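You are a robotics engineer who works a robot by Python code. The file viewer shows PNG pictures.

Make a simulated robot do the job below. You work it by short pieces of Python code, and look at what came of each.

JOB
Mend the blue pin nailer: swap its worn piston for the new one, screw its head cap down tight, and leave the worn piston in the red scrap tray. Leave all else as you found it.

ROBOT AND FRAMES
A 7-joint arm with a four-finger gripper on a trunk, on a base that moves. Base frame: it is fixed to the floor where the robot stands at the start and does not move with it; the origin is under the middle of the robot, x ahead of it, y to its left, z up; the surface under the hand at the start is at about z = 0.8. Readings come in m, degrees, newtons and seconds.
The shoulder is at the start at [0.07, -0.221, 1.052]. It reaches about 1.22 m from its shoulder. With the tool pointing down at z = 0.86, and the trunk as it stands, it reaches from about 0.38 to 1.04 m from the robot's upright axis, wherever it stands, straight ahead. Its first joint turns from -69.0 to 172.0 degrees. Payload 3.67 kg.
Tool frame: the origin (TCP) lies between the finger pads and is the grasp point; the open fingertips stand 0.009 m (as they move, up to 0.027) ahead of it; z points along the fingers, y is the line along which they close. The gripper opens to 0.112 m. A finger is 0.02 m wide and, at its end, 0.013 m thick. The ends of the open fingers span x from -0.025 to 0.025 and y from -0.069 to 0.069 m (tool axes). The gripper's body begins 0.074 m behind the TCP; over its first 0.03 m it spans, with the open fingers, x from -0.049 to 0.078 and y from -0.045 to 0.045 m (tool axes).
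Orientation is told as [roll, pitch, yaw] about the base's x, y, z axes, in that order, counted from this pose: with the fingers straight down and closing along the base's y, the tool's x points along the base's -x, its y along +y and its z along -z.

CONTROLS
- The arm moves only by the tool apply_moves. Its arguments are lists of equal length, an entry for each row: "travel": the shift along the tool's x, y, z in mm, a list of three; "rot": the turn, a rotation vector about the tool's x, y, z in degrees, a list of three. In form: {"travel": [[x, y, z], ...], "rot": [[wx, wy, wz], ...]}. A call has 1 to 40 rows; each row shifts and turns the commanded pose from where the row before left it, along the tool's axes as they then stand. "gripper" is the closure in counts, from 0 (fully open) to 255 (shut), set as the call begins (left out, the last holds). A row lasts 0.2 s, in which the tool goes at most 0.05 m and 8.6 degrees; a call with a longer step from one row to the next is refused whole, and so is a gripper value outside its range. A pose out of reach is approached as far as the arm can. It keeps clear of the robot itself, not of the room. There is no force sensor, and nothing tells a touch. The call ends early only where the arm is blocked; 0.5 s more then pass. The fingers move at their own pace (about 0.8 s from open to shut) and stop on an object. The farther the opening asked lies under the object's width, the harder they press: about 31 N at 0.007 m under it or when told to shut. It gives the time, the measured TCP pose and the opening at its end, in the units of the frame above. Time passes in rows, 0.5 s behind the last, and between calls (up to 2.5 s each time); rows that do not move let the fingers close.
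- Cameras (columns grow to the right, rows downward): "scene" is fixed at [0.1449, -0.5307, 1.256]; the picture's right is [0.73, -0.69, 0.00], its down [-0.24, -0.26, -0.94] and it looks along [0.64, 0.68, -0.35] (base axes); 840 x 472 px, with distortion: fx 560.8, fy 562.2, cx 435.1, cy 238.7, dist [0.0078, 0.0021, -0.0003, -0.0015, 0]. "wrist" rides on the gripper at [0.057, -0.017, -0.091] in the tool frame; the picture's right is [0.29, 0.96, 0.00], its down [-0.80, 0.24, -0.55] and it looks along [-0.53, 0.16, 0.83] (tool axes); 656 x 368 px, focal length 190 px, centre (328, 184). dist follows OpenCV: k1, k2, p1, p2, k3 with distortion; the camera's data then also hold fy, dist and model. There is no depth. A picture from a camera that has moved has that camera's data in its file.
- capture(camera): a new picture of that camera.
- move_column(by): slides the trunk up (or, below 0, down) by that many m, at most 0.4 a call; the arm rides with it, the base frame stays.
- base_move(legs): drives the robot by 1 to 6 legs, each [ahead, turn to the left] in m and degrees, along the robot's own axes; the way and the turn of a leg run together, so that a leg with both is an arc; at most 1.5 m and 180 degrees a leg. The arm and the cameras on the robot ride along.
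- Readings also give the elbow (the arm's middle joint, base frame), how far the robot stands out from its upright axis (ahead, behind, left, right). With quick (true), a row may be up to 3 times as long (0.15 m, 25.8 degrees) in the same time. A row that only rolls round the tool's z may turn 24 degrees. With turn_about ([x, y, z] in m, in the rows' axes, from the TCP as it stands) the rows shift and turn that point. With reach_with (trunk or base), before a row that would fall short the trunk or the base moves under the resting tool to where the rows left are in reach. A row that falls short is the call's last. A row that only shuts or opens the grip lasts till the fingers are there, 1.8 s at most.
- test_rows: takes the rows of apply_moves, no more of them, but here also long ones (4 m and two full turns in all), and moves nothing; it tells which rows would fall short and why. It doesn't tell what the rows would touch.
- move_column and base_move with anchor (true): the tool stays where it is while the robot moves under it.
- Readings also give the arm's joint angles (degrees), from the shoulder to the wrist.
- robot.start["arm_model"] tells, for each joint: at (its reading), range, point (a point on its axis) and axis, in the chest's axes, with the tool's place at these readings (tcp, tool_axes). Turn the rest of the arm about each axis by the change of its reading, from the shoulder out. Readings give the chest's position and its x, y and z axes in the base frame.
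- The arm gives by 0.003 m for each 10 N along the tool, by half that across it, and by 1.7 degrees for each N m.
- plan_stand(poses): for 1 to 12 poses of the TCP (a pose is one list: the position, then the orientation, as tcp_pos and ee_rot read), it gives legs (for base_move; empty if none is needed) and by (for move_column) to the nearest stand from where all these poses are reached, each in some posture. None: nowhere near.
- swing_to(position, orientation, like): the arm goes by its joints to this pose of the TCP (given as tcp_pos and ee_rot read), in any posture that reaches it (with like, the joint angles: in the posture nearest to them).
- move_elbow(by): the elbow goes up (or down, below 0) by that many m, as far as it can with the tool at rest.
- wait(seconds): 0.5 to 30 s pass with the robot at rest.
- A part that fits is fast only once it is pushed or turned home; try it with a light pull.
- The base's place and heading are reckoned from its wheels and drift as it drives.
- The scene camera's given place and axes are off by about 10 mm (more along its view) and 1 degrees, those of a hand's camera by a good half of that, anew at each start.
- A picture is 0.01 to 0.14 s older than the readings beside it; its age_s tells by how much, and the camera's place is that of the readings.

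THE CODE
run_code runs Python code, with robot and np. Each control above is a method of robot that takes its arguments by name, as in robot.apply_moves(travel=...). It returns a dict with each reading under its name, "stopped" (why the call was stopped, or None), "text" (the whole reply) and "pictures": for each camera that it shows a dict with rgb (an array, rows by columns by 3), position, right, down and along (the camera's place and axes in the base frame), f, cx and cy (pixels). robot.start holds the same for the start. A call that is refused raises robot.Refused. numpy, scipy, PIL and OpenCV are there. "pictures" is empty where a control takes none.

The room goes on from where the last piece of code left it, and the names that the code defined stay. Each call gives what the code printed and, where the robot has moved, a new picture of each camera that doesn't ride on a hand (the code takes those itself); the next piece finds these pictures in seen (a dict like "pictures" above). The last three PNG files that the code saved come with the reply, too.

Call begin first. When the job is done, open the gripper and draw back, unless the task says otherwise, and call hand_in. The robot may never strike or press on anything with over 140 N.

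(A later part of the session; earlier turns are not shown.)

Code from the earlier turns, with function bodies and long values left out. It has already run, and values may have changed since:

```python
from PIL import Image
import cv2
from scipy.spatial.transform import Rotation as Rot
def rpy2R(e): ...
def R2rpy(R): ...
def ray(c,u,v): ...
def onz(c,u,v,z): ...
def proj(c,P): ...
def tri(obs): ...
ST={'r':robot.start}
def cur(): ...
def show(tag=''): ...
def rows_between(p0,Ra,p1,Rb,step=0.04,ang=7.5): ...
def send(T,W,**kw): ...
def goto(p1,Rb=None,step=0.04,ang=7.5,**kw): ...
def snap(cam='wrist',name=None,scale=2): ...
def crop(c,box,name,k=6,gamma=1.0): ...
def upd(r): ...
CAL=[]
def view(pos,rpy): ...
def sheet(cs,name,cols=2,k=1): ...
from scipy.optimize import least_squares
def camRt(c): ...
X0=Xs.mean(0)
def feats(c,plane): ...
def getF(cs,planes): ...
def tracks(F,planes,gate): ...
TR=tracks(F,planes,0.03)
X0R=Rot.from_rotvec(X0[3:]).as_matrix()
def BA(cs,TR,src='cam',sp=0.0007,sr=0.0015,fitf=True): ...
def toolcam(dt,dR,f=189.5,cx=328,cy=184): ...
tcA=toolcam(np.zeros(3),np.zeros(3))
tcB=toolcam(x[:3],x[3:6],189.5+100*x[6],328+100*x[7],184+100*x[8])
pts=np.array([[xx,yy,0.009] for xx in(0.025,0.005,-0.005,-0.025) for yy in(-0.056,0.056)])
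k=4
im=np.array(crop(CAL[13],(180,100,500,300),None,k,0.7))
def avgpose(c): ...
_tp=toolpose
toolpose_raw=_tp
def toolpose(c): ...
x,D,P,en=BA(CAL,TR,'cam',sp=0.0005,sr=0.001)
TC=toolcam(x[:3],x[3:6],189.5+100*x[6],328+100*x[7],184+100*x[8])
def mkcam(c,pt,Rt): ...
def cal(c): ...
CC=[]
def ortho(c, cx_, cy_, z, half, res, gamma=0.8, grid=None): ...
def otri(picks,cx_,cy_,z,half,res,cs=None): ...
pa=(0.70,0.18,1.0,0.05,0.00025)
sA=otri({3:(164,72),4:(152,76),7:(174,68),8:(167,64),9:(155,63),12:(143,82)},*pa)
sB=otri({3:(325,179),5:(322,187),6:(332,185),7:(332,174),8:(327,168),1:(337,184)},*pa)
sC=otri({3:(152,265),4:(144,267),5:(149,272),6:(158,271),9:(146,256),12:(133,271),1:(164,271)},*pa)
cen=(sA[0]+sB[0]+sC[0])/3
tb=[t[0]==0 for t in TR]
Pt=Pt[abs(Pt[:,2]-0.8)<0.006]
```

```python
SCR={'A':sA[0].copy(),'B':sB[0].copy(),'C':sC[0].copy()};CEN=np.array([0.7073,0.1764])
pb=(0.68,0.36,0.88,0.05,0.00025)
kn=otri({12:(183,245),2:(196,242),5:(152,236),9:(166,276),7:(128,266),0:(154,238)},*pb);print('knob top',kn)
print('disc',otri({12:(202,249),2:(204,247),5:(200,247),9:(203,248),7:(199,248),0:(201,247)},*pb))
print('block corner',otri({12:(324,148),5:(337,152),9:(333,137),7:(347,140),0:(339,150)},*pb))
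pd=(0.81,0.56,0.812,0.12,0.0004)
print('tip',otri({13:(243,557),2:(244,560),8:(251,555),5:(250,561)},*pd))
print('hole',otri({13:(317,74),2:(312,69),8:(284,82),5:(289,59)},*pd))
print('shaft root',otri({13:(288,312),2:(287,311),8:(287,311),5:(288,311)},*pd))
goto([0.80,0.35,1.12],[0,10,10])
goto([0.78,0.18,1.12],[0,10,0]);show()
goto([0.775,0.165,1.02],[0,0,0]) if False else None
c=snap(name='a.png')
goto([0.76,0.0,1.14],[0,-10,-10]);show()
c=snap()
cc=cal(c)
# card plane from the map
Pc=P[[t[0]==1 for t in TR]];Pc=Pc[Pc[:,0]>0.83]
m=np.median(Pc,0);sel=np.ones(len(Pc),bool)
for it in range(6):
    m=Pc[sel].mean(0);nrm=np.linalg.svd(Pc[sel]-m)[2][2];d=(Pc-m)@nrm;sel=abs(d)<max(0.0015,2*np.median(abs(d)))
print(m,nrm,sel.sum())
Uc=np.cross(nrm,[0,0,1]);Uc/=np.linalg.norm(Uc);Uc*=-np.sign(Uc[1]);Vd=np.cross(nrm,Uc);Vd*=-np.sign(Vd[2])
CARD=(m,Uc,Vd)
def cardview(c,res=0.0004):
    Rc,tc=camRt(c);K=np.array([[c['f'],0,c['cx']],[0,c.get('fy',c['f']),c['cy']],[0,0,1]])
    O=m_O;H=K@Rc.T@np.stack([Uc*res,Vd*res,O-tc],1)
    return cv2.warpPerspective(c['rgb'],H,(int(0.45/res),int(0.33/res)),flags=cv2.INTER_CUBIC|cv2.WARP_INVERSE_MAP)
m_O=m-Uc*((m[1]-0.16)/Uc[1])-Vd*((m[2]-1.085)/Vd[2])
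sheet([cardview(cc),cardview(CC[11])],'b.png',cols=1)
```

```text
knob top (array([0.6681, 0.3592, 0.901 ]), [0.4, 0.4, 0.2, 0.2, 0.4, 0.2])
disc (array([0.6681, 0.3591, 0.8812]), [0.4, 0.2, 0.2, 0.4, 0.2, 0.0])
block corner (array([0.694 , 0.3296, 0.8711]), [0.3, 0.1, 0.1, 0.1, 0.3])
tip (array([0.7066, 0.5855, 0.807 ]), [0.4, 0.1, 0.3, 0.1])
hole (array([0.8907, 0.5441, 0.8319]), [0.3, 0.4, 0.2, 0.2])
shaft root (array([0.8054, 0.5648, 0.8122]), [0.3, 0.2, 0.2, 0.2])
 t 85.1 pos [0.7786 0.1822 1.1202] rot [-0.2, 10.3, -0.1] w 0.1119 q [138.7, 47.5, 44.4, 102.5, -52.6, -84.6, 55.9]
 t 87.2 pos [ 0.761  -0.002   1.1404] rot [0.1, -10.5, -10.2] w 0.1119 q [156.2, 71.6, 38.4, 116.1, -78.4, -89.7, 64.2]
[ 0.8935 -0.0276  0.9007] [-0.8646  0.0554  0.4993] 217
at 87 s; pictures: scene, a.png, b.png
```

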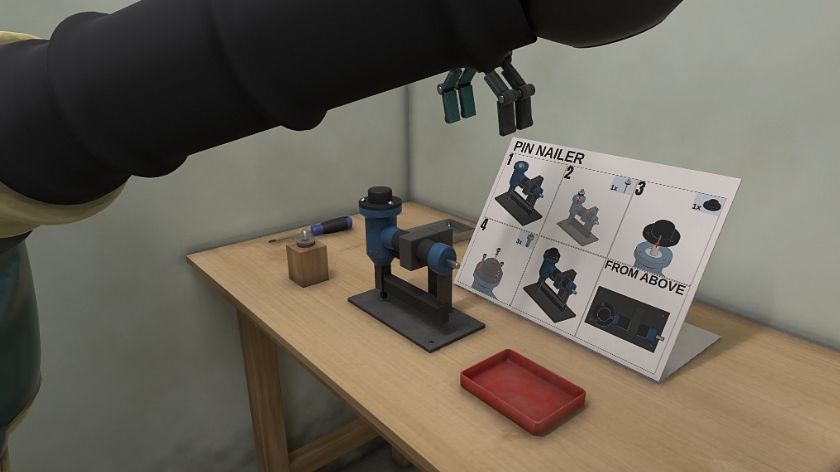

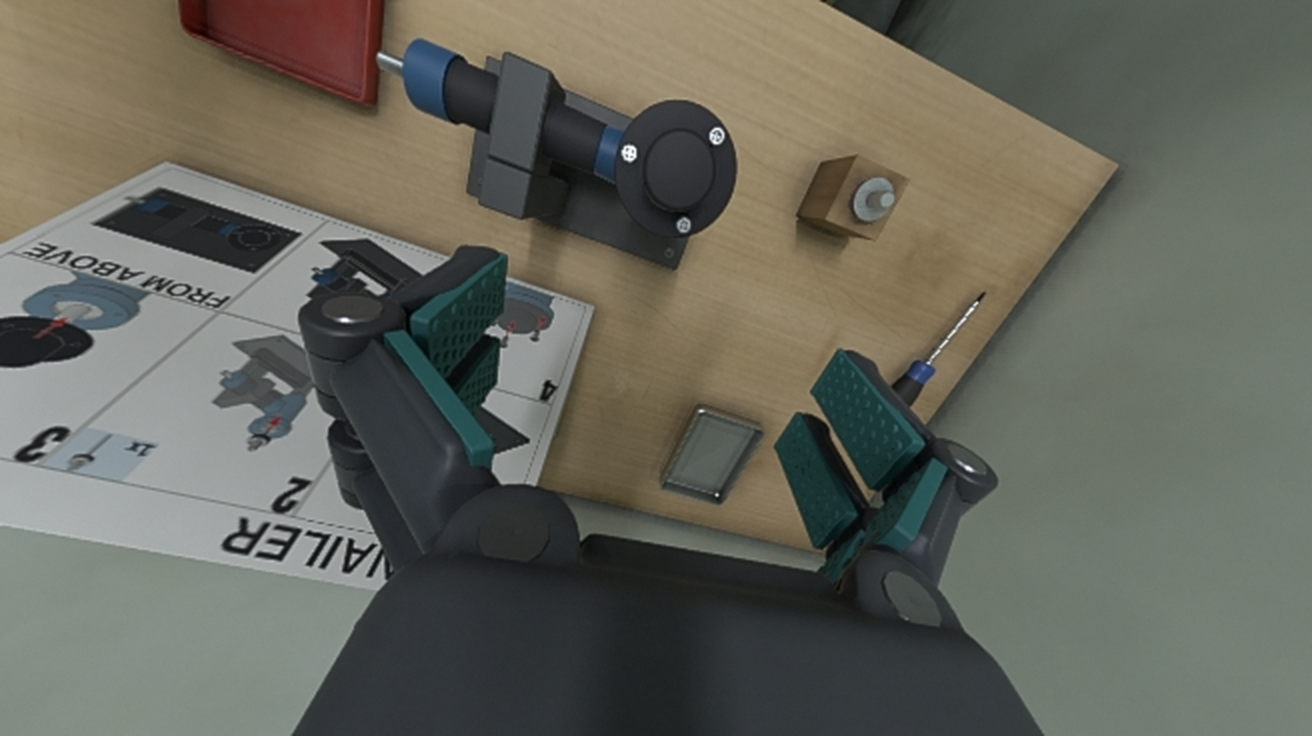

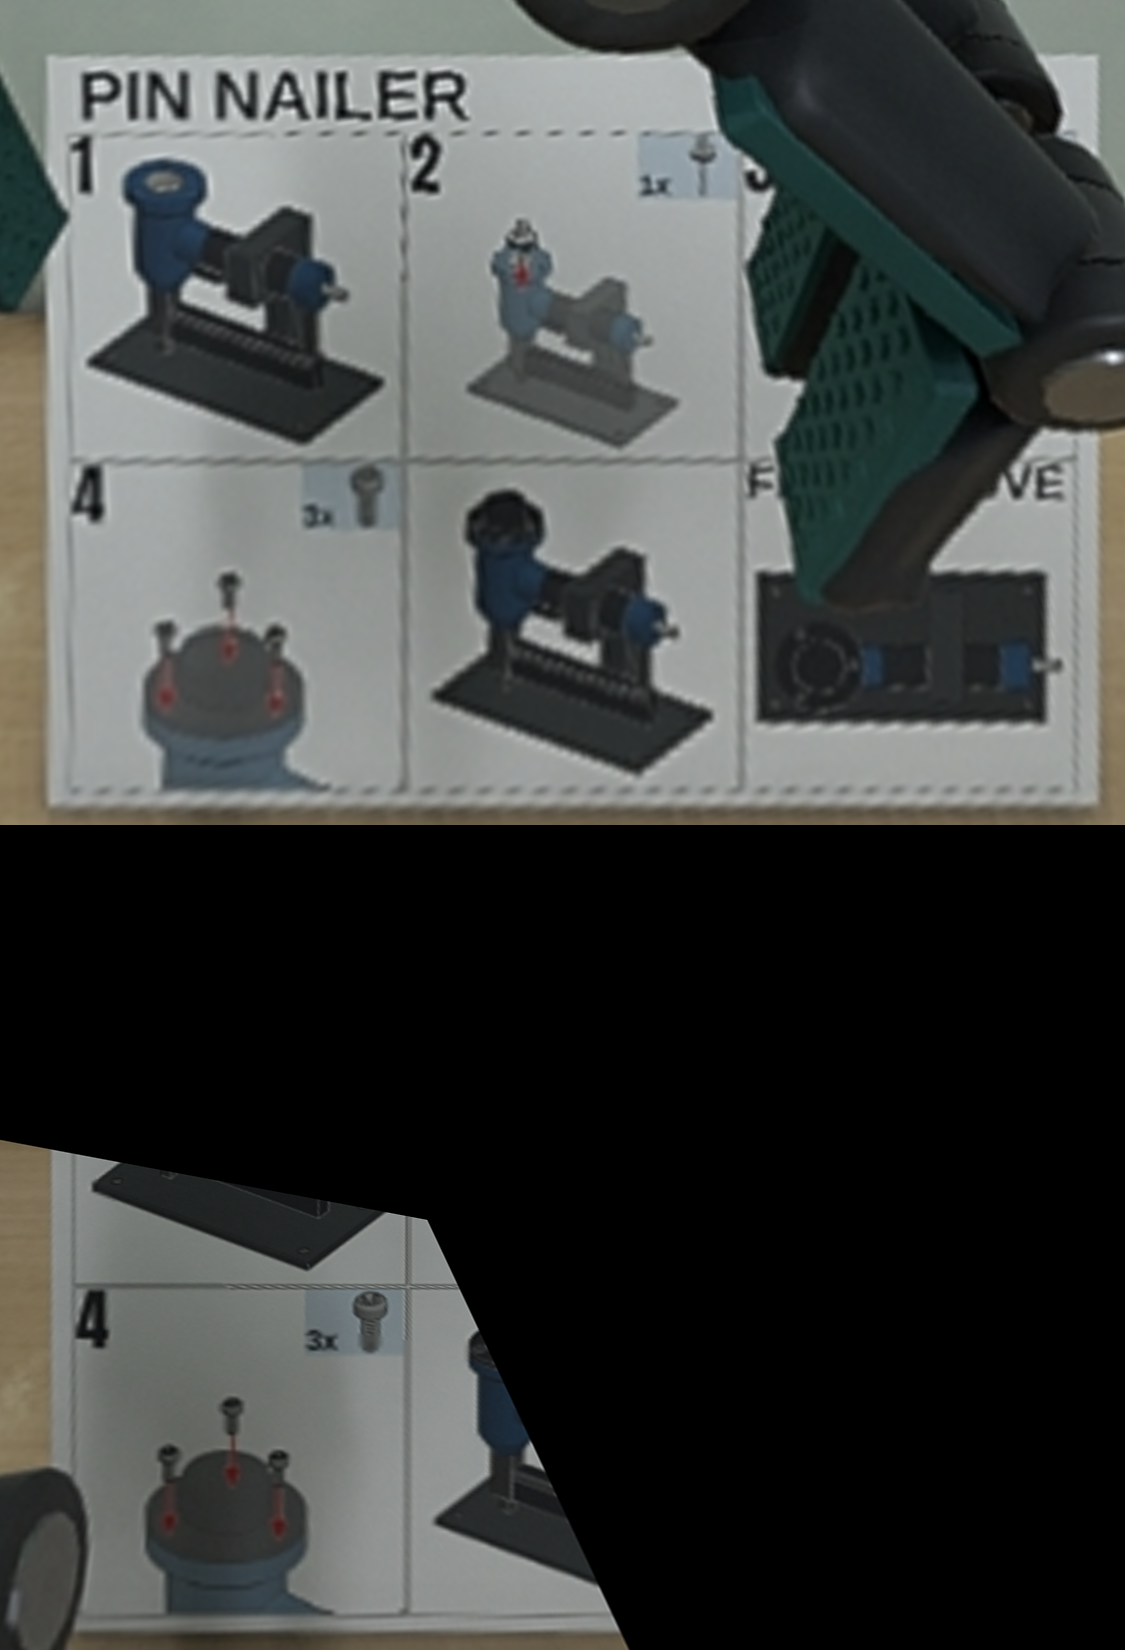

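```python
goto([0.782,0.20,1.10],[0,0,0]);show()
goto([0.782,0.20,0.98],[0,0,0]);show()
upd(robot.wait(seconds=0.5))
c=snap();cN0=cal(c)
Image.fromarray(ortho(cN0,*CEN,0.9942,0.045,0.0001)).save('a.png')
goto([0.782,0.20,1.08],[0,0,0])
goto([0.80,0.45,1.05],[0,0,-10]);show()
goto([0.80,0.52,0.90],[0,0,-12]);show();print(ST['r']['elbow'])
upd(robot.wait(seconds=0.5))
c=snap(name='b.png');cD0=cal(c)
Image.fromarray(ortho(cD0,0.81,0.56,0.812,0.12,0.00025,grid=0.02)).save('c.png')
```

```text
t 89.6 pos [0.7794 0.2013 1.1   ] rot [0.0, 0.0, 0.2] w 0.1119 q [137.7, 48.6, 46.7, 108.1, -62.8, -78.0, 62.5]
 t 90.9 pos [0.7852 0.2013 0.98  ] rot [-0.2, 0.3, 0.1] w 0.1119 q [130.2, 48.1, 42.5, 110.4, -69.6, -68.4, 65.0]
 t 95.8 pos [0.8016 0.4499 1.0501] rot [-0.2, -0.4, -10.1] w 0.1119 q [125.4, 22.6, 51.9, 92.3, -56.7, -69.7, 80.3]
 t 97.3 pos [0.7999 0.5217 0.9007] rot [0.1, 0.0, -12.1] w 0.1119 q [114.2, 14.3, 49.7, 87.0, -60.8, -60.6, 86.3]
[0.6507, 0.1201, 1.3408]
at 98 s; pictures: scene, a.png, b.png, c.png
```

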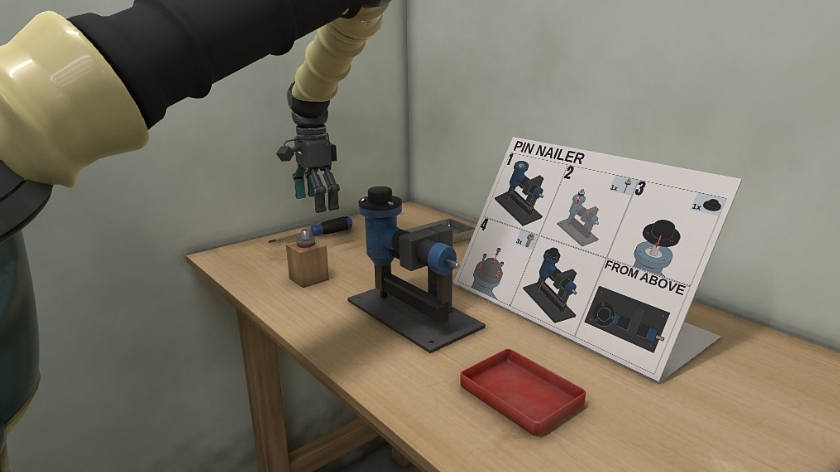

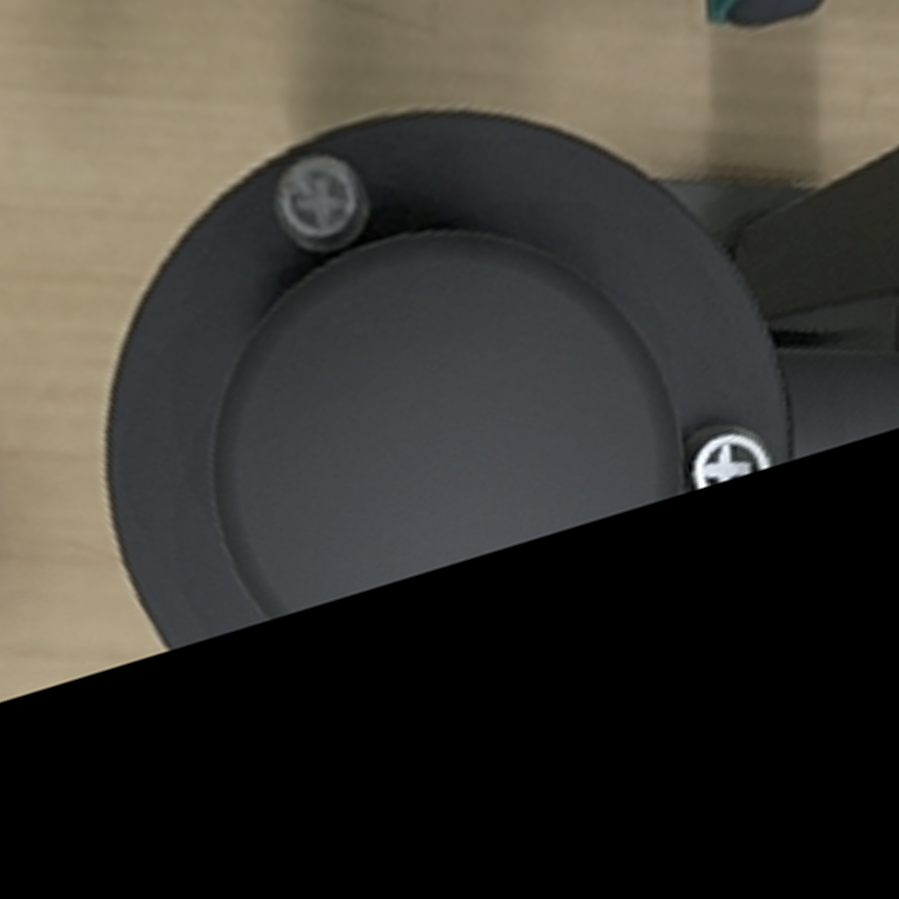

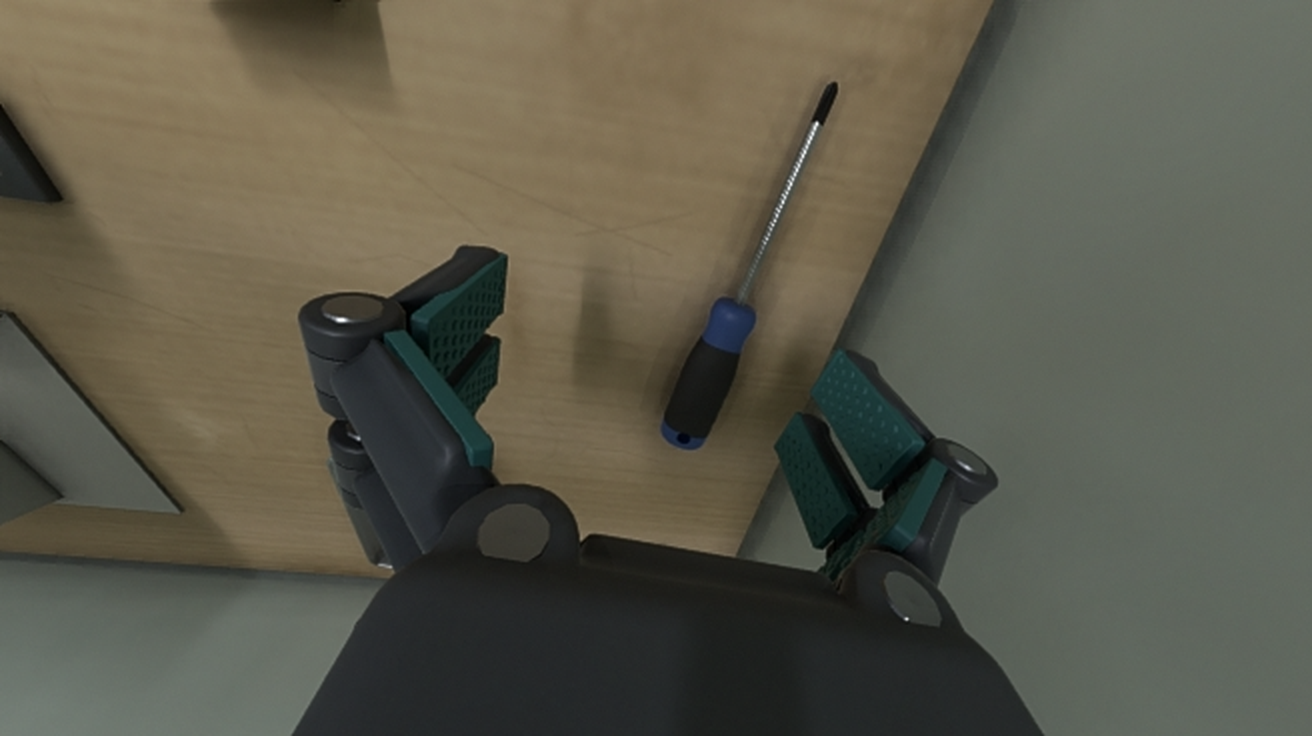

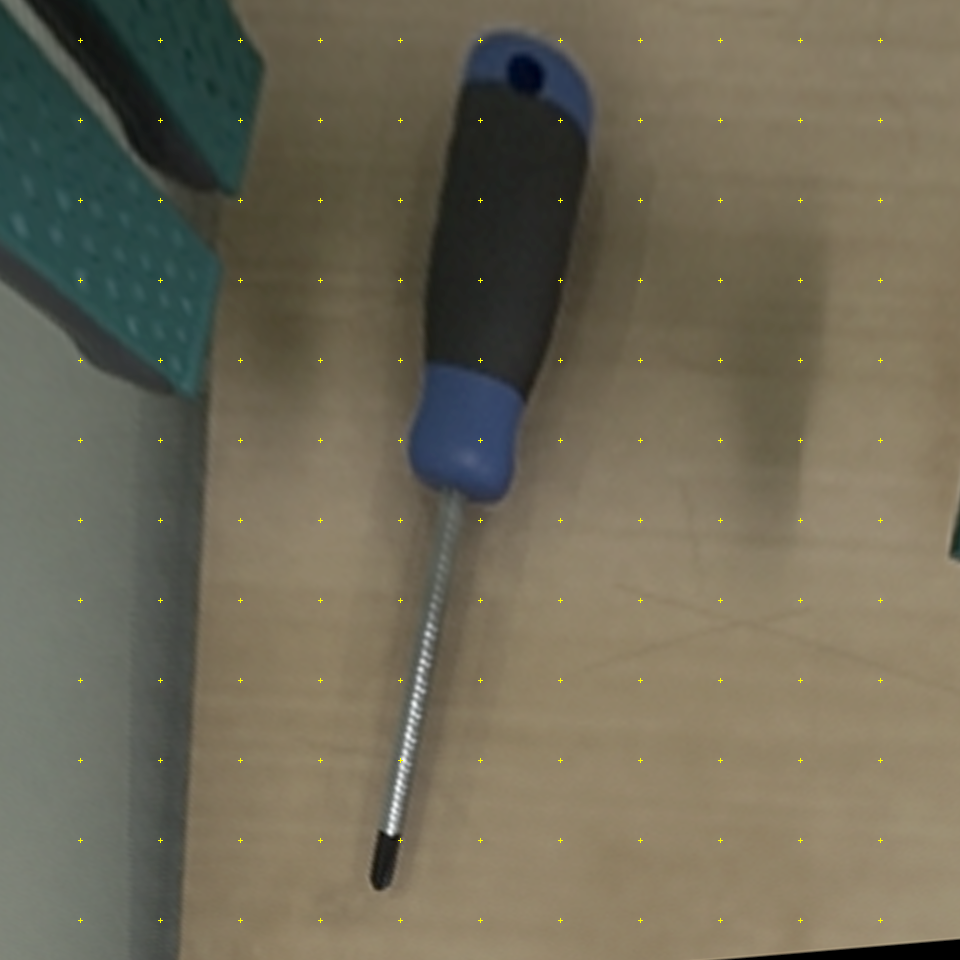

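```python
def rd():
    r=ST['r'];return np.array(r['tcp_pos'])*1000
log=[]
def mv(t,w=(0,0,0),n=1,**kw):
    return upd(robot.apply_moves(travel=[list(t)]*n,rot=[list(w)]*n,**kw))
for t in [(0,0,0),(0,0,0),(0,0,-30),(0,0,0),(0,0,0),(1,0,0),(1,0,0),(1,0,0),(1,0,0),(-1,0,0),(-1,0,0),(-1,0,0),(-1,0,0),(0,-40,0),(0,0,0),(0,0,0),(0,40,0),(0,0,0),(0,0,0)]:
    r=mv(t);print(t,r['t'],rd(),r['ee_rot'],r['joint angles'])
for g in(60,120,160,200,230,255):
    r=mv((0,0,0),gripper=g);print(g,r['gripper_width'],r['t'],rd())
c=snap(name='a.png')
r=mv((0,0,0),gripper=120);print(r['gripper_width'])
```

```text
(0, 0, 0) 98.0 [799.1 520.9 899.6] [0.2, 0.0, -12.0] [114.2, 14.3, 49.7, 87.1, -60.9, -60.4, 86.3]
(0, 0, 0) 98.3 [799.1 520.9 899.7] [0.2, 0.0, -12.0] [114.2, 14.3, 49.7, 87.1, -60.9, -60.4, 86.3]
(0, 0, -30) 99.0 [799.9 521.  929.3] [0.2, 0.0, -12.0] [115.8, 15.0, 51.0, 87.2, -60.1, -62.6, 85.9]
(0, 0, 0) 99.6 [799.7 521.4 931.1] [0.2, 0.0, -12.0] [115.8, 15.0, 51.0, 87.2, -60.0, -62.7, 85.9]
(0, 0, 0) 99.9 [799.9 521.5 930.9] [0.2, 0.0, -12.0] [115.8, 15.0, 51.0, 87.2, -60.0, -62.7, 85.9]
(1, 0, 0) 100.4 [796.9 520.4 929.5] [0.2, 0.0, -12.0] [115.9, 15.0, 51.0, 87.5, -60.1, -62.5, 86.0]
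(1, 0, 0) 100.9 [797.8 521.7 931. ] [0.2, 0.0, -12.0] [115.9, 15.0, 51.0, 87.5, -60.0, -62.6, 86.1]
(1, 0, 0) 101.4 [795.3 520.8 929.6] [0.2, 0.0, -12.0] [116.0, 15.0, 51.0, 87.7, -60.0, -62.5, 86.2]
(1, 0, 0) 102.0 [795.7 521.2 929.9] [0.2, 0.0, -12.0] [116.0, 14.9, 51.0, 87.7, -60.0, -62.5, 86.2]
(-1, 0, 0) 102.3 [795.7 521.1 929.8] [0.2, 0.0, -12.0] [116.0, 14.9, 51.0, 87.6, -60.0, -62.5, 86.2]
(-1, 0, 0) 102.7 [798.  521.3 929.9] [0.2, 0.0, -12.0] [115.9, 14.9, 50.9, 87.4, -59.9, -62.6, 86.0]
(-1, 0, 0) 103.1 [798.3 521.2 929.5] [0.2, 0.0, -12.0] [115.9, 14.9, 50.9, 87.4, -59.9, -62.5, 85.9]
(-1, 0, 0) 103.5 [799.5 518.9 930.8] [0.2, 0.0, -12.0] [115.9, 15.0, 50.9, 87.3, -59.9, -62.6, 85.8]
(0, -40, 0) 104.9 [790.8 479.2 929.7] [0.2, 0.0, -12.0] [117.7, 18.9, 49.4, 92.6, -61.4, -61.1, 86.5]
(0, 0, 0) 105.9 [791.3 480.6 928.6] [0.2, 0.0, -12.0] [117.7, 18.7, 49.4, 92.4, -61.3, -61.2, 86.4]
(0, 0, 0) 106.1 [791.1 480.3 928.7] [0.2, 0.0, -12.0] [117.7, 18.7, 49.4, 92.4, -61.3, -61.2, 86.5]
(0, 40, 0) 106.8 [799.7 519.7 931. ] [0.1, 0.2, -12.1] [115.8, 15.1, 51.0, 87.3, -59.9, -62.6, 85.8]
(0, 0, 0) 107.3 [799.6 519.6 931.1] [0.2, 0.2, -12.1] [115.8, 15.2, 51.0, 87.4, -60.0, -62.4, 85.9]
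(0, 0, 0) 107.7 [799.6 519.8 931. ] [0.2, 0.2, -12.1] [115.8, 15.2, 51.0, 87.4, -60.0, -62.4, 85.9]
60 0.0858 108.3 [799.5 519.9 929.7]
120 0.0586 108.8 [799.7 519.7 929.5]
160 0.042 109.6 [799.3 520.2 930.1]
200 0.0241 110.2 [799.7 520.  929.7]
230 0.0109 110.8 [798.3 521.4 929.9]
255 0.0002 111.5 [798.3 520.9 929.7]
0.0592
at 112 s; pictures: scene, a.png
```

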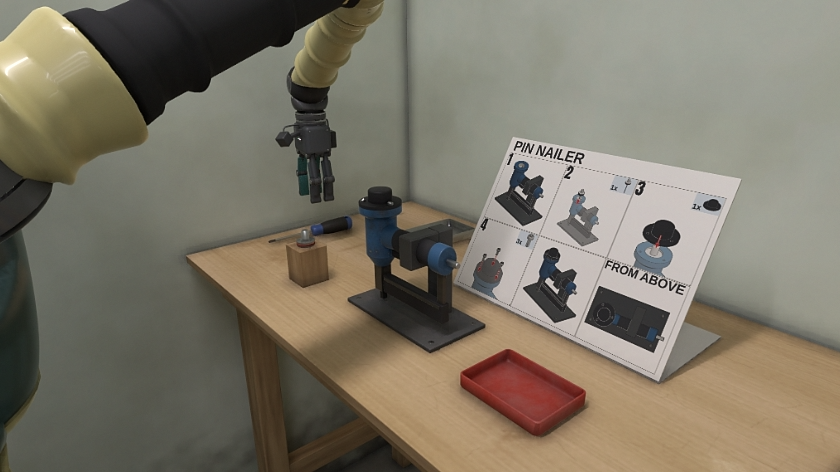

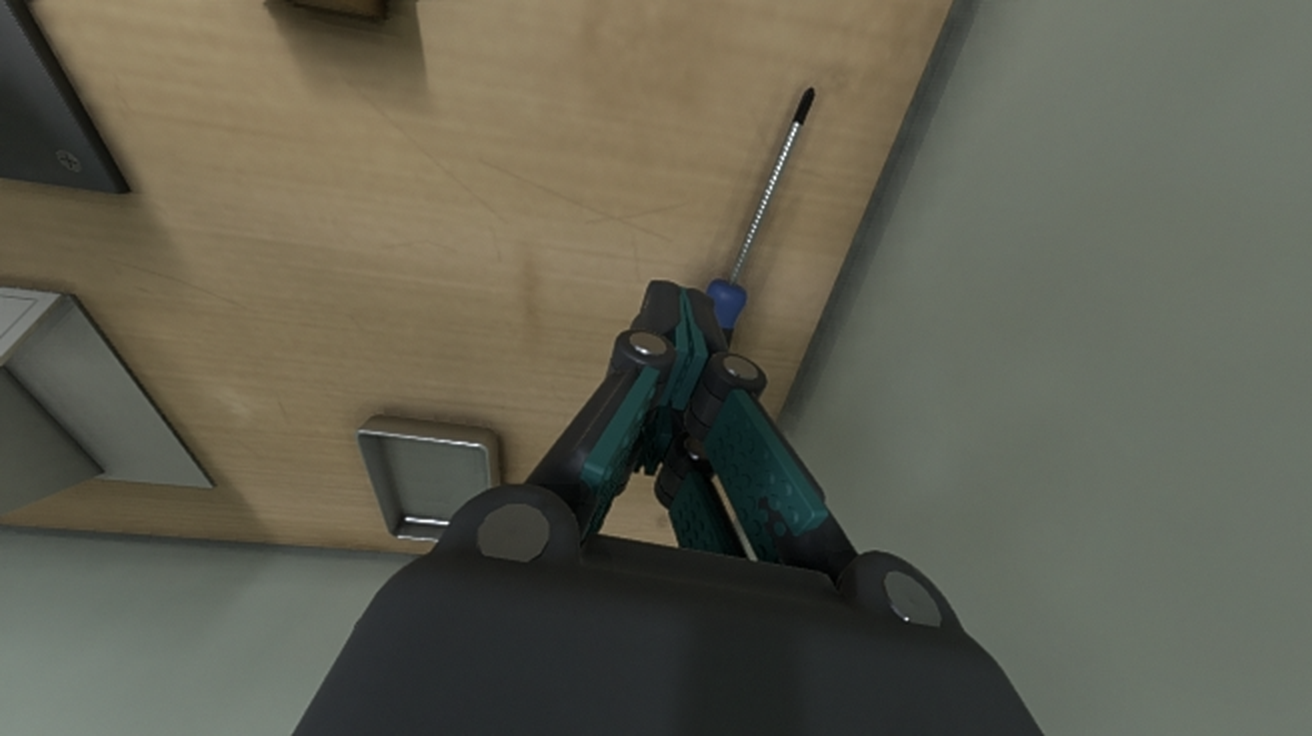

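```python
CMD={'p':np.array([0.7995,0.5203,0.9299]),'R':rpy2R([0.15,0.05,-12.03])}
def advance(T,W,about=None):
    p,R=CMD['p'].copy(),CMD['R'].copy()
    a=np.zeros(3) if about is None else np.array(about)
    for t,w in zip(T,W):
        q=p+R@a+R@np.array(t)/1000;R=R@Rot.from_rotvec(np.radians(w)).as_matrix();p=q-R@a
    CMD['p'],CMD['R']=p,R
def fuse(g=0.2,gr=0.15):
    p,R=cur();CMD['p']=CMD['p']+g*(p-CMD['p'])
    CMD['R']=Rot.from_rotvec(gr*Rot.from_matrix(R@CMD['R'].T).as_rotvec()).as_matrix()@CMD['R']
def resync(): CMD['p'],CMD['R']=cur()
def err():
    p,R=cur();return ((p-CMD['p'])*1000).round(1),np.degrees(Rot.from_matrix(R@CMD['R'].T).as_rotvec()).round(2)
class Short(Exception): pass
def send(T,W,free=True,**kw):
    for i in range(0,len(T),40):
        r=upd(robot.apply_moves(travel=[list(map(float,t)) for t in T[i:i+40]],rot=[list(map(float,w)) for w in W[i:i+40]],**kw))
        advance(T[i:i+40],W[i:i+40],kw.get('turn_about'))
        if r.get('stopped') or 'out of reach' in r['text'] or 'blocked' in r['text']:
            print(r['text']);print('err',err());resync();raise Short()
    if free: fuse()
    return r
def goto(p1,Rb=None,step=0.04,ang=7.5,free=True,**kw):
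    p0,Ra=CMD['p'],CMD['R']
    if Rb is None: Rb=Ra
    Rb=np.array(Rb,float)
    if Rb.shape==(3,): Rb=rpy2R(Rb)
    T,W=rows_between(p0,Ra,np.array(p1,float),Rb,step,ang)
    return send(T+[[0,0,0]],W+[[0,0,0]],free,**kw)
def rel(d,**kw): return goto(CMD['p']+np.array(d),**kw)
def grip(g,n=2): return send([[0,0,0]]*n,[[0,0,0]]*n,free=False,gripper=int(g))
def cnt(w): return int(round(255*(1-w/0.112)))
def show(tag=''):
    r=ST['r']; print(tag,'t',r['t'],'pos',np.array(r['tcp_pos']),r['ee_rot'],'w',r['gripper_width'],'q',r['joint angles'],'err',*err())
def test(way):
    p,R=CMD['p'],CMD['R'];T=[];W=[]
    for p1,Rb in way:
        Rb=np.array(Rb,float)
        if Rb.shape==(3,): Rb=rpy2R(Rb)
        T.append((R.T@(np.array(p1)-p)*1000).tolist());W.append(np.degrees(Rot.from_matrix(R.T@Rb).as_rotvec()).tolist());p,R=np.array(p1,float),Rb
    print(robot.test_rows(travel=T,rot=W)['text'])
for y,xe in((-0.33,0.488),(-0.04,0.506)):
    test([([0.865,0.55,0.83],[0,0,-12.5]),([0.84,0.5,1.1],[0,0,-12.5]),([0.65,0.1,1.15],[0,0,90]),([xe,y,1.1],[0,0,176.6]),([xe,y,0.83],[0,0,176.6]),([xe-0.02,y,0.93],[0,0,176.6]),([xe-0.07,y,0.92],[0,87,176.6]),([xe-0.08,y,0.82],[0,87,176.6]),([xe-0.025,y,0.818],[0,87,176.6])])
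    print(robot.plan_stand(poses=[[xe-0.08,y,0.82,0,87,176.6],[xe-0.025,y,0.82,0,87,176.6]])['text'])
print(rpy2R([0,87,176.6]))
```

```text
would fall short: row 7, 8, 9 (row 7: joint 2 at its end (1 is at the shoulder); short by 0.033 m and 54.0 degrees; another posture of the arm reaches the last pose; with reach_with the robot looks for a place from which the rows are in reach)
legs: []
by: 0.0
would fall short: row 5, 6, 7, 8, 9 (row 5: joint 4 at its end (1 is at the shoulder); short by 0.243 m and 0.0 degrees; the last pose is in reach with the trunk moved by 0.05 m; with reach_with the robot looks for a place from which the rows are in reach)
legs: []
by: 0.1
[[ 0.0522 -0.0593  0.9969]
 [-0.0031 -0.9982 -0.0592]
 [ 0.9986  0.     -0.0523]]
at 112 s; pictures: scene
```

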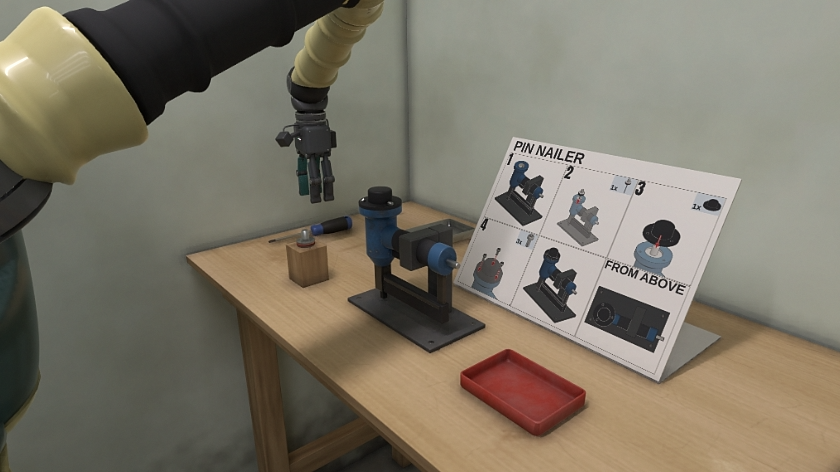

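```python
AM=robot.start['arm_model']
AX=np.array(AM['axis']);AX/=np.linalg.norm(AX,axis=1)[:,None];PT=np.array(AM['point']);Q0=np.array(AM['at']);QR=np.array(AM['range'])
def chest(dz=0):
    r=ST['r'];return np.array(r['chest position'])+[0,0,dz],np.array(r['chest axes']).T
def fk(q,ch=None):
    cp,cR=ch or chest()
    R=cR.copy();t=cp.copy();pts=[]
    for i in range(7):
        pts.append(R@PT[i]+t)
        Ri=Rot.from_rotvec(AX[i]*np.radians(q[i]-Q0[i])).as_matrix()
        t=t+R@(PT[i]-Ri@PT[i]);R=R@Ri
    return R@np.array(AM['tcp'])+t,R@np.array(AM['tool_axes']).T,np.array(pts)
p_,R_,pts=fk(ST['r']['joint angles']);print(p_,R2rpy(R_),ST['r']['tcp_pos'],ST['r']['ee_rot'],pts[3],ST['r']['elbow'])
def ik(p,R,q0,ch=None,wq=1e-4):
    def f(q):
        a,B,_=fk(q,ch);return np.r_[(a-p),0.3*Rot.from_matrix(B@R.T).as_rotvec(),wq*np.radians(q-q0)]
    s_=least_squares(f,np.clip(q0,QR[:,0]+3.1,QR[:,1]-3.1),bounds=(QR[:,0]+3,QR[:,1]-3),x_scale=30)
    return s_.x,np.linalg.norm(s_.fun[:6])
rng=np.random.default_rng(0)
def sols(p,rpy,dz=0,n=25):
    out=[]
    for k in range(n):
        q,e=ik(np.array(p),rpy2R(rpy),rng.uniform(QR[:,0],QR[:,1]),chest(dz))
        if e<1e-3: out.append(q)
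    out.sort(key=lambda q:q[2])
    for q in out: print('  ',q.round(0),'elbow',fk(q,chest(dz))[2][3].round(2))
for dz in(0,0.2):
    print('dz',dz);sols([0.45,-0.33,0.82],[0,87,176.6],dz)
```

```text
[0.7975 0.52   0.9301] [  0.3189   0.3169 -11.9795] [0.7981, 0.5213, 0.9302] [0.4, 0.2, -12.0] [0.6475 0.1099 1.3565] [0.6479, 0.1097, 1.3563]
dz 0
   [167.  71. -88. 128. -71. 104. 167.] elbow [ 0.35 -0.4   1.29]
   [ 166.   71.  -87.  128.  109. -104.  -13.] elbow [ 0.36 -0.4   1.29]
   [ 13.  -7. -73. 128.  77.  93. -63.] elbow [0.26 0.13 0.65]
   [ 30.   1. -61. 128.  67. 112. -70.] elbow [0.41 0.11 0.7 ]
   [ 86. 144.  42. 128.  82. -40. -19.] elbow [-0.12 -0.37  1.16]
   [ 86. 144.  42. 128.  82. -40. -19.] elbow [-0.12 -0.37  1.16]
   [ 86. 144.  42. 128. -98.  40. 161.] elbow [-0.12 -0.37  1.16]
   [ 73. 133.  42. 128.  89. -56. -21.] elbow [-0.03 -0.41  1.23]
   [ 72. 133.  42. 128. -91.  57. 159.] elbow [-0.02 -0.41  1.23]
   [ 53. 121.  48. 128.  96. -74. -20.] elbow [ 0.11 -0.43  1.28]
   [ 48. 119.  50. 128. -83.  77. 160.] elbow [ 0.14 -0.43  1.29]
   [ 16. 111.  70. 128. -76.  93. 163.] elbow [ 0.27 -0.42  1.3 ]
   [-11. 109.  90. 128. -72. 103. 166.] elbow [ 0.35 -0.4   1.29]
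   [ -21.  110.   98.  128.  110. -107.  -12.] elbow [ 0.38 -0.39  1.28]
dz 0.2
   [ -27.  -11. -112.  107.  110.   47.  -91.] elbow [-0.07  0.06  0.89]
   [ -22.  -12. -106.  107.  -75.  -52.   91.] elbow [-0.03  0.08  0.87]
   [  5. -13. -78. 107.  84.  81. -86.] elbow [0.18 0.16 0.84]
   [161.  93. -77. 107. 108. -99. -17.] elbow [ 0.31 -0.43  1.29]
   [148.  93. -64. 107. -72.  99. 163.] elbow [ 0.31 -0.43  1.29]
   [  21.   -7.  -61.  107. -108.  -99.   90.] elbow [0.32 0.15 0.86]
   [  32.    0.  -49.  107. -119. -112.   84.] elbow [0.42 0.12 0.9 ]
   [ 32.   0. -49. 107.  61. 112. -96.] elbow [0.42 0.12 0.9 ]
   [  32.    0.  -49.  107. -119. -112.   84.] elbow [0.42 0.12 0.9 ]
   [129.  94. -43. 107. 107. -97. -18.] elbow [ 0.29 -0.43  1.29]
   [103. 102. -11. 107. -79.  89. 160.] elbow [ 0.23 -0.45  1.3 ]
   [100. 118.   5. 107. -90.  71. 159.] elbow [ 0.09 -0.44  1.28]
   [ 59.  82.  18. 107. -65. 108. 166.] elbow [ 0.38 -0.4   1.28]
   [109. 142.  19. 107.  68. -45. -15.] elbow [-0.09 -0.36  1.19]
   [109. 144.  20. 107.  66. -43. -14.] elbow [-0.1  -0.35  1.19]
   [109. 144.  20. 107.  66. -43. -14.] elbow [-0.1  -0.35  1.19]
   [109. 144.  20. 107.  66. -43. -14.] elbow [-0.1  -0.35  1.19]
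   [  18.   87.   64.  107.  110. -102.  -16.] elbow [ 0.33 -0.42  1.29]
   [  14.   87.   68.  107.  110. -101.  -16.] elbow [ 0.33 -0.42  1.29]
   [ 12.  87.  71. 107. -70. 101. 164.] elbow [ 0.33 -0.42  1.29]
   [-57.  85. 144. 107. 106. -96. -18.] elbow [ 0.29 -0.43  1.29]
at 112 s; pictures: none, as the robot has not moved
```

```python
DRV0=dict(p=np.array([0.8649,0.551,0.8295]),rpy=[0,0,-12.4])
goto([0.8649,0.551,0.90],[0,0,-12.4],step=0.02);show()
c=snap();cD1=cal(c)
Image.fromarray(ortho(cD1,0.83,0.56,0.815,0.10,0.00025,grid=0.02)).save('c.png')
goto([0.8649,0.551,0.8295],step=0.012);show()
c=snap(name='a.png')
```

```text
t 113.7 pos [0.8647 0.5501 0.8994] [0.1, 0.2, -12.5] w 0.0592 q [109.9, 10.7, 51.2, 73.4, -58.2, -64.9, 79.0] err [-0.2 -0.7 -0.5] [ 0.12  0.15 -0.09]
 t 115.5 pos [0.8639 0.5505 0.8298] [0.2, 0.2, -12.5] w 0.0592 q [105.5, 9.7, 49.7, 72.2, -60.4, -61.1, 79.5] err [-0.8 -0.4  0.2] [ 0.18  0.11 -0.07]
at 115 s; pictures: scene, c.png, a.png
```

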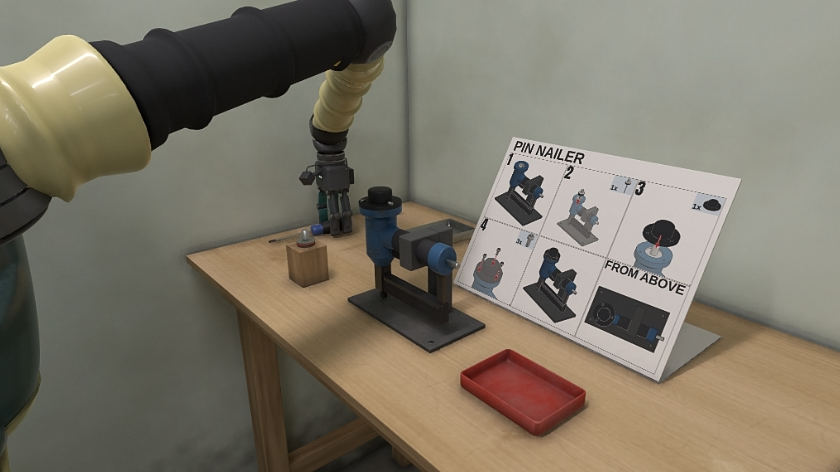

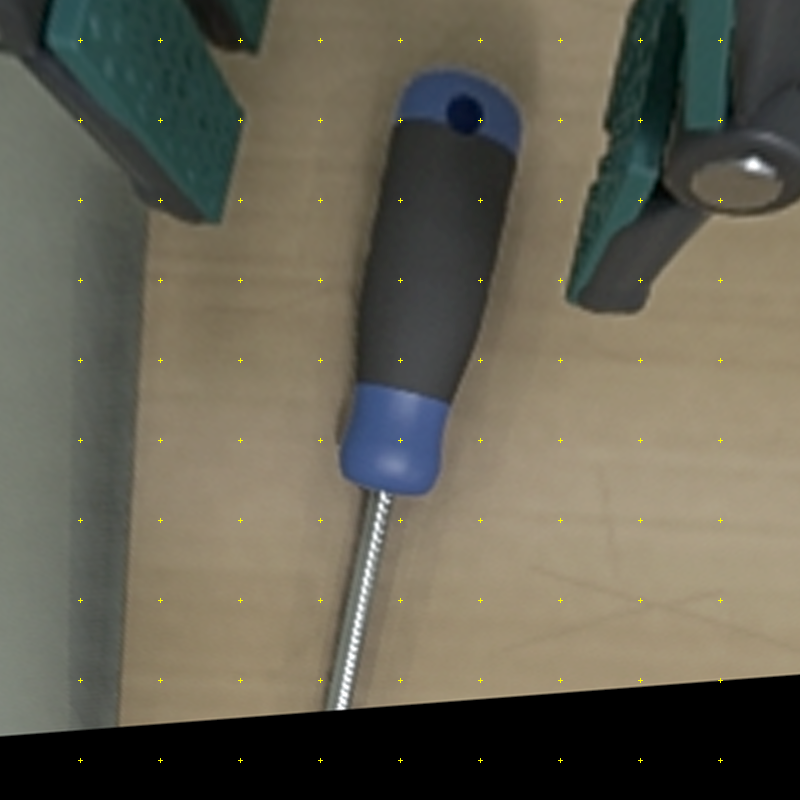

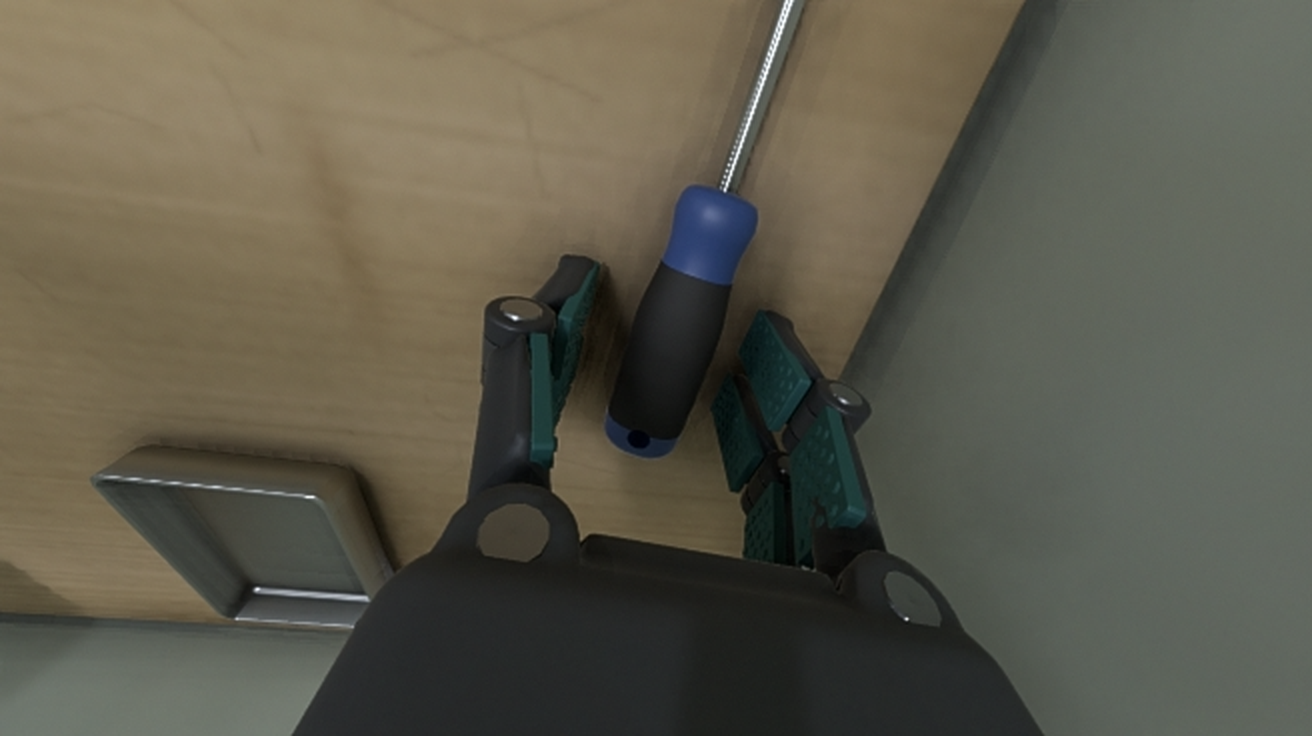

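```python
grip(cnt(0.036));show()
grip(cnt(0.028));show()
grip(cnt(0.018),3);show()
cG0=snap()
rel([0,0,0.02],step=0.008);show()
rel([-0.01,-0.04,0.12],step=0.03);show()
c=snap(name='a.png')
```

```text
t 116.2 pos [0.864  0.5506 0.83  ] [0.2, 0.2, -12.5] w 0.0363 q [105.5, 9.7, 49.7, 72.1, -60.3, -61.1, 79.4] err [-0.7 -0.3  0.4] [ 0.18  0.11 -0.07]
 t 117.4 pos [0.8636 0.5504 0.8299] [0.1, 0.2, -12.5] w 0.0334 q [105.6, 9.7, 49.6, 72.2, -60.3, -61.1, 79.5] err [-1.1 -0.5  0.3] [ 0.09  0.13 -0.07]
 t 118.2 pos [0.8638 0.5504 0.8303] [0.1, 0.1, -12.5] w 0.0332 q [105.6, 9.7, 49.6, 72.3, -60.3, -61.0, 79.5] err [-0.9 -0.5  0.7] [ 0.07  0.03 -0.07]
 t 119.2 pos [0.8634 0.5503 0.8496] [0.1, 0.1, -12.5] w 0.0332 q [107.1, 9.9, 49.6, 72.8, -59.4, -61.8, 79.3] err [-1.  -0.5  0. ] [ 0.06  0.03 -0.06]
 t 120.9 pos [0.8518 0.5112 0.9694] [0.1, 0.2, -12.5] w 0.0332 q [116.0, 15.4, 51.7, 79.7, -57.1, -67.4, 79.3] err [-2.1  0.3 -0.1] [ 0.07  0.11 -0.05]
at 121 s; pictures: scene, a.png
```

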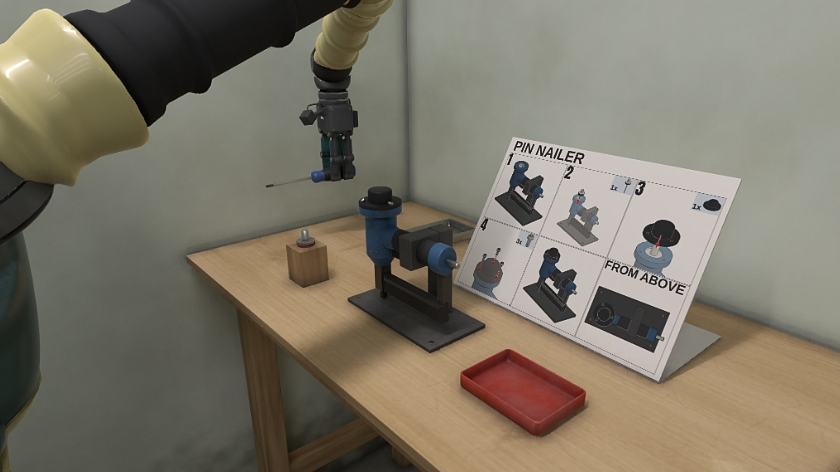

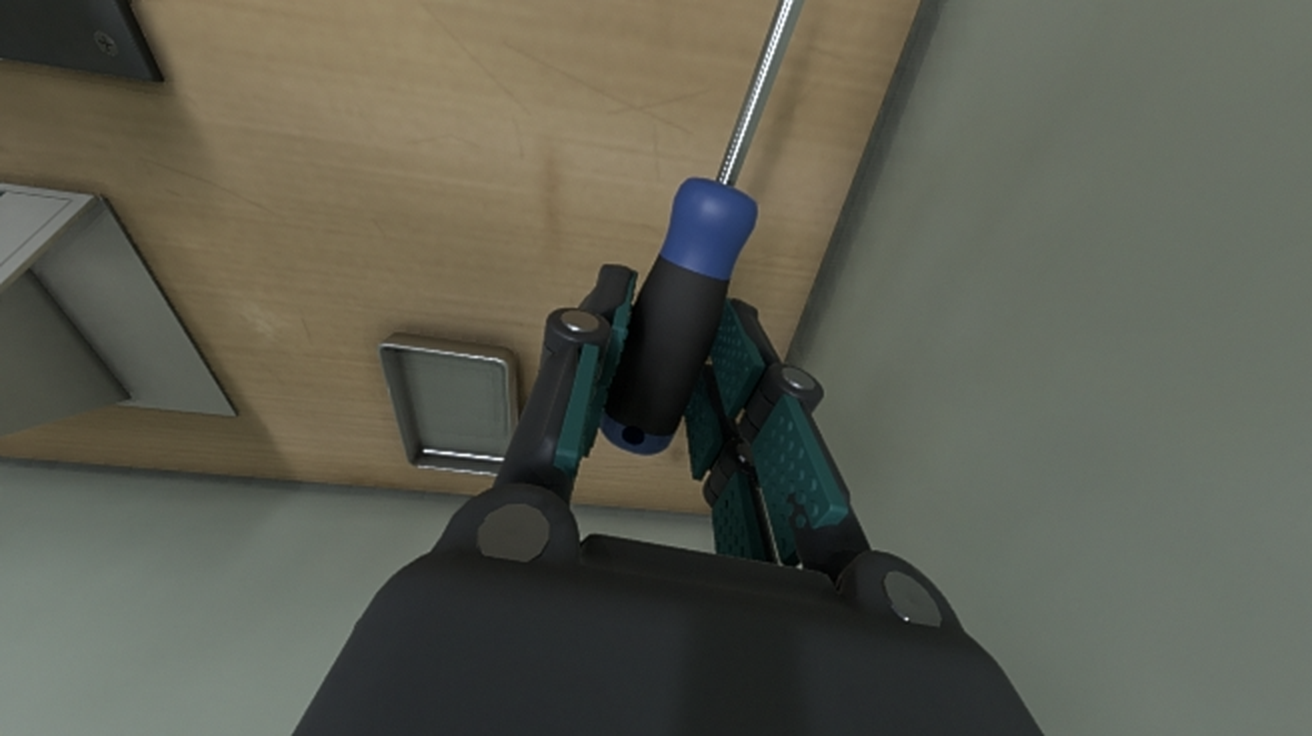

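```python
goto([0.82,0.45,1.12],[0,0,0]);
goto([0.70,0.1,1.13],[0,0,90]);show()
goto([0.56,-0.25,1.08],[0,0,176.6]);show()
goto([0.50,-0.33,0.93],[0,0,176.6]);show();print(ST['r']['elbow'])
c=snap(name='a.png');cE=cal(c)
Image.fromarray(ortho(cE,0.56,-0.33,0.801,0.2,0.0004,grid=0.02)).save('c.png')
```

```text
t 125.7 pos [0.7004 0.1    1.1294] [0.1, -0.2, 89.8] w 0.0332 q [136.9, 67.4, 59.5, 119.4, -68.8, -93.5, -23.9] err [ 0.3  0.  -0.5] [ 0.17  0.08 -0.17]
 t 129.6 pos [ 0.5621 -0.2519  1.0787] [-0.1, 0.0, 176.6] w 0.0332 q [112.1, 112.2, 94.6, 124.8, -82.1, -115.2, -144.7] err [ 1.7 -1.5 -1. ] [ 0.08 -0.01 -0.  ]
 t 131.3 pos [ 0.5009 -0.3302  0.9297] [-0.1, 0.1, 176.6] w 0.0332 q [96.7, 127.3, 87.2, 126.2, -91.8, -94.3, -159.8] err [ 0.7 -0.2 -0.2] [ 0.08 -0.09  0.  ]
[0.0276, -0.432, 1.114]
at 131 s; pictures: scene, a.png, c.png
```

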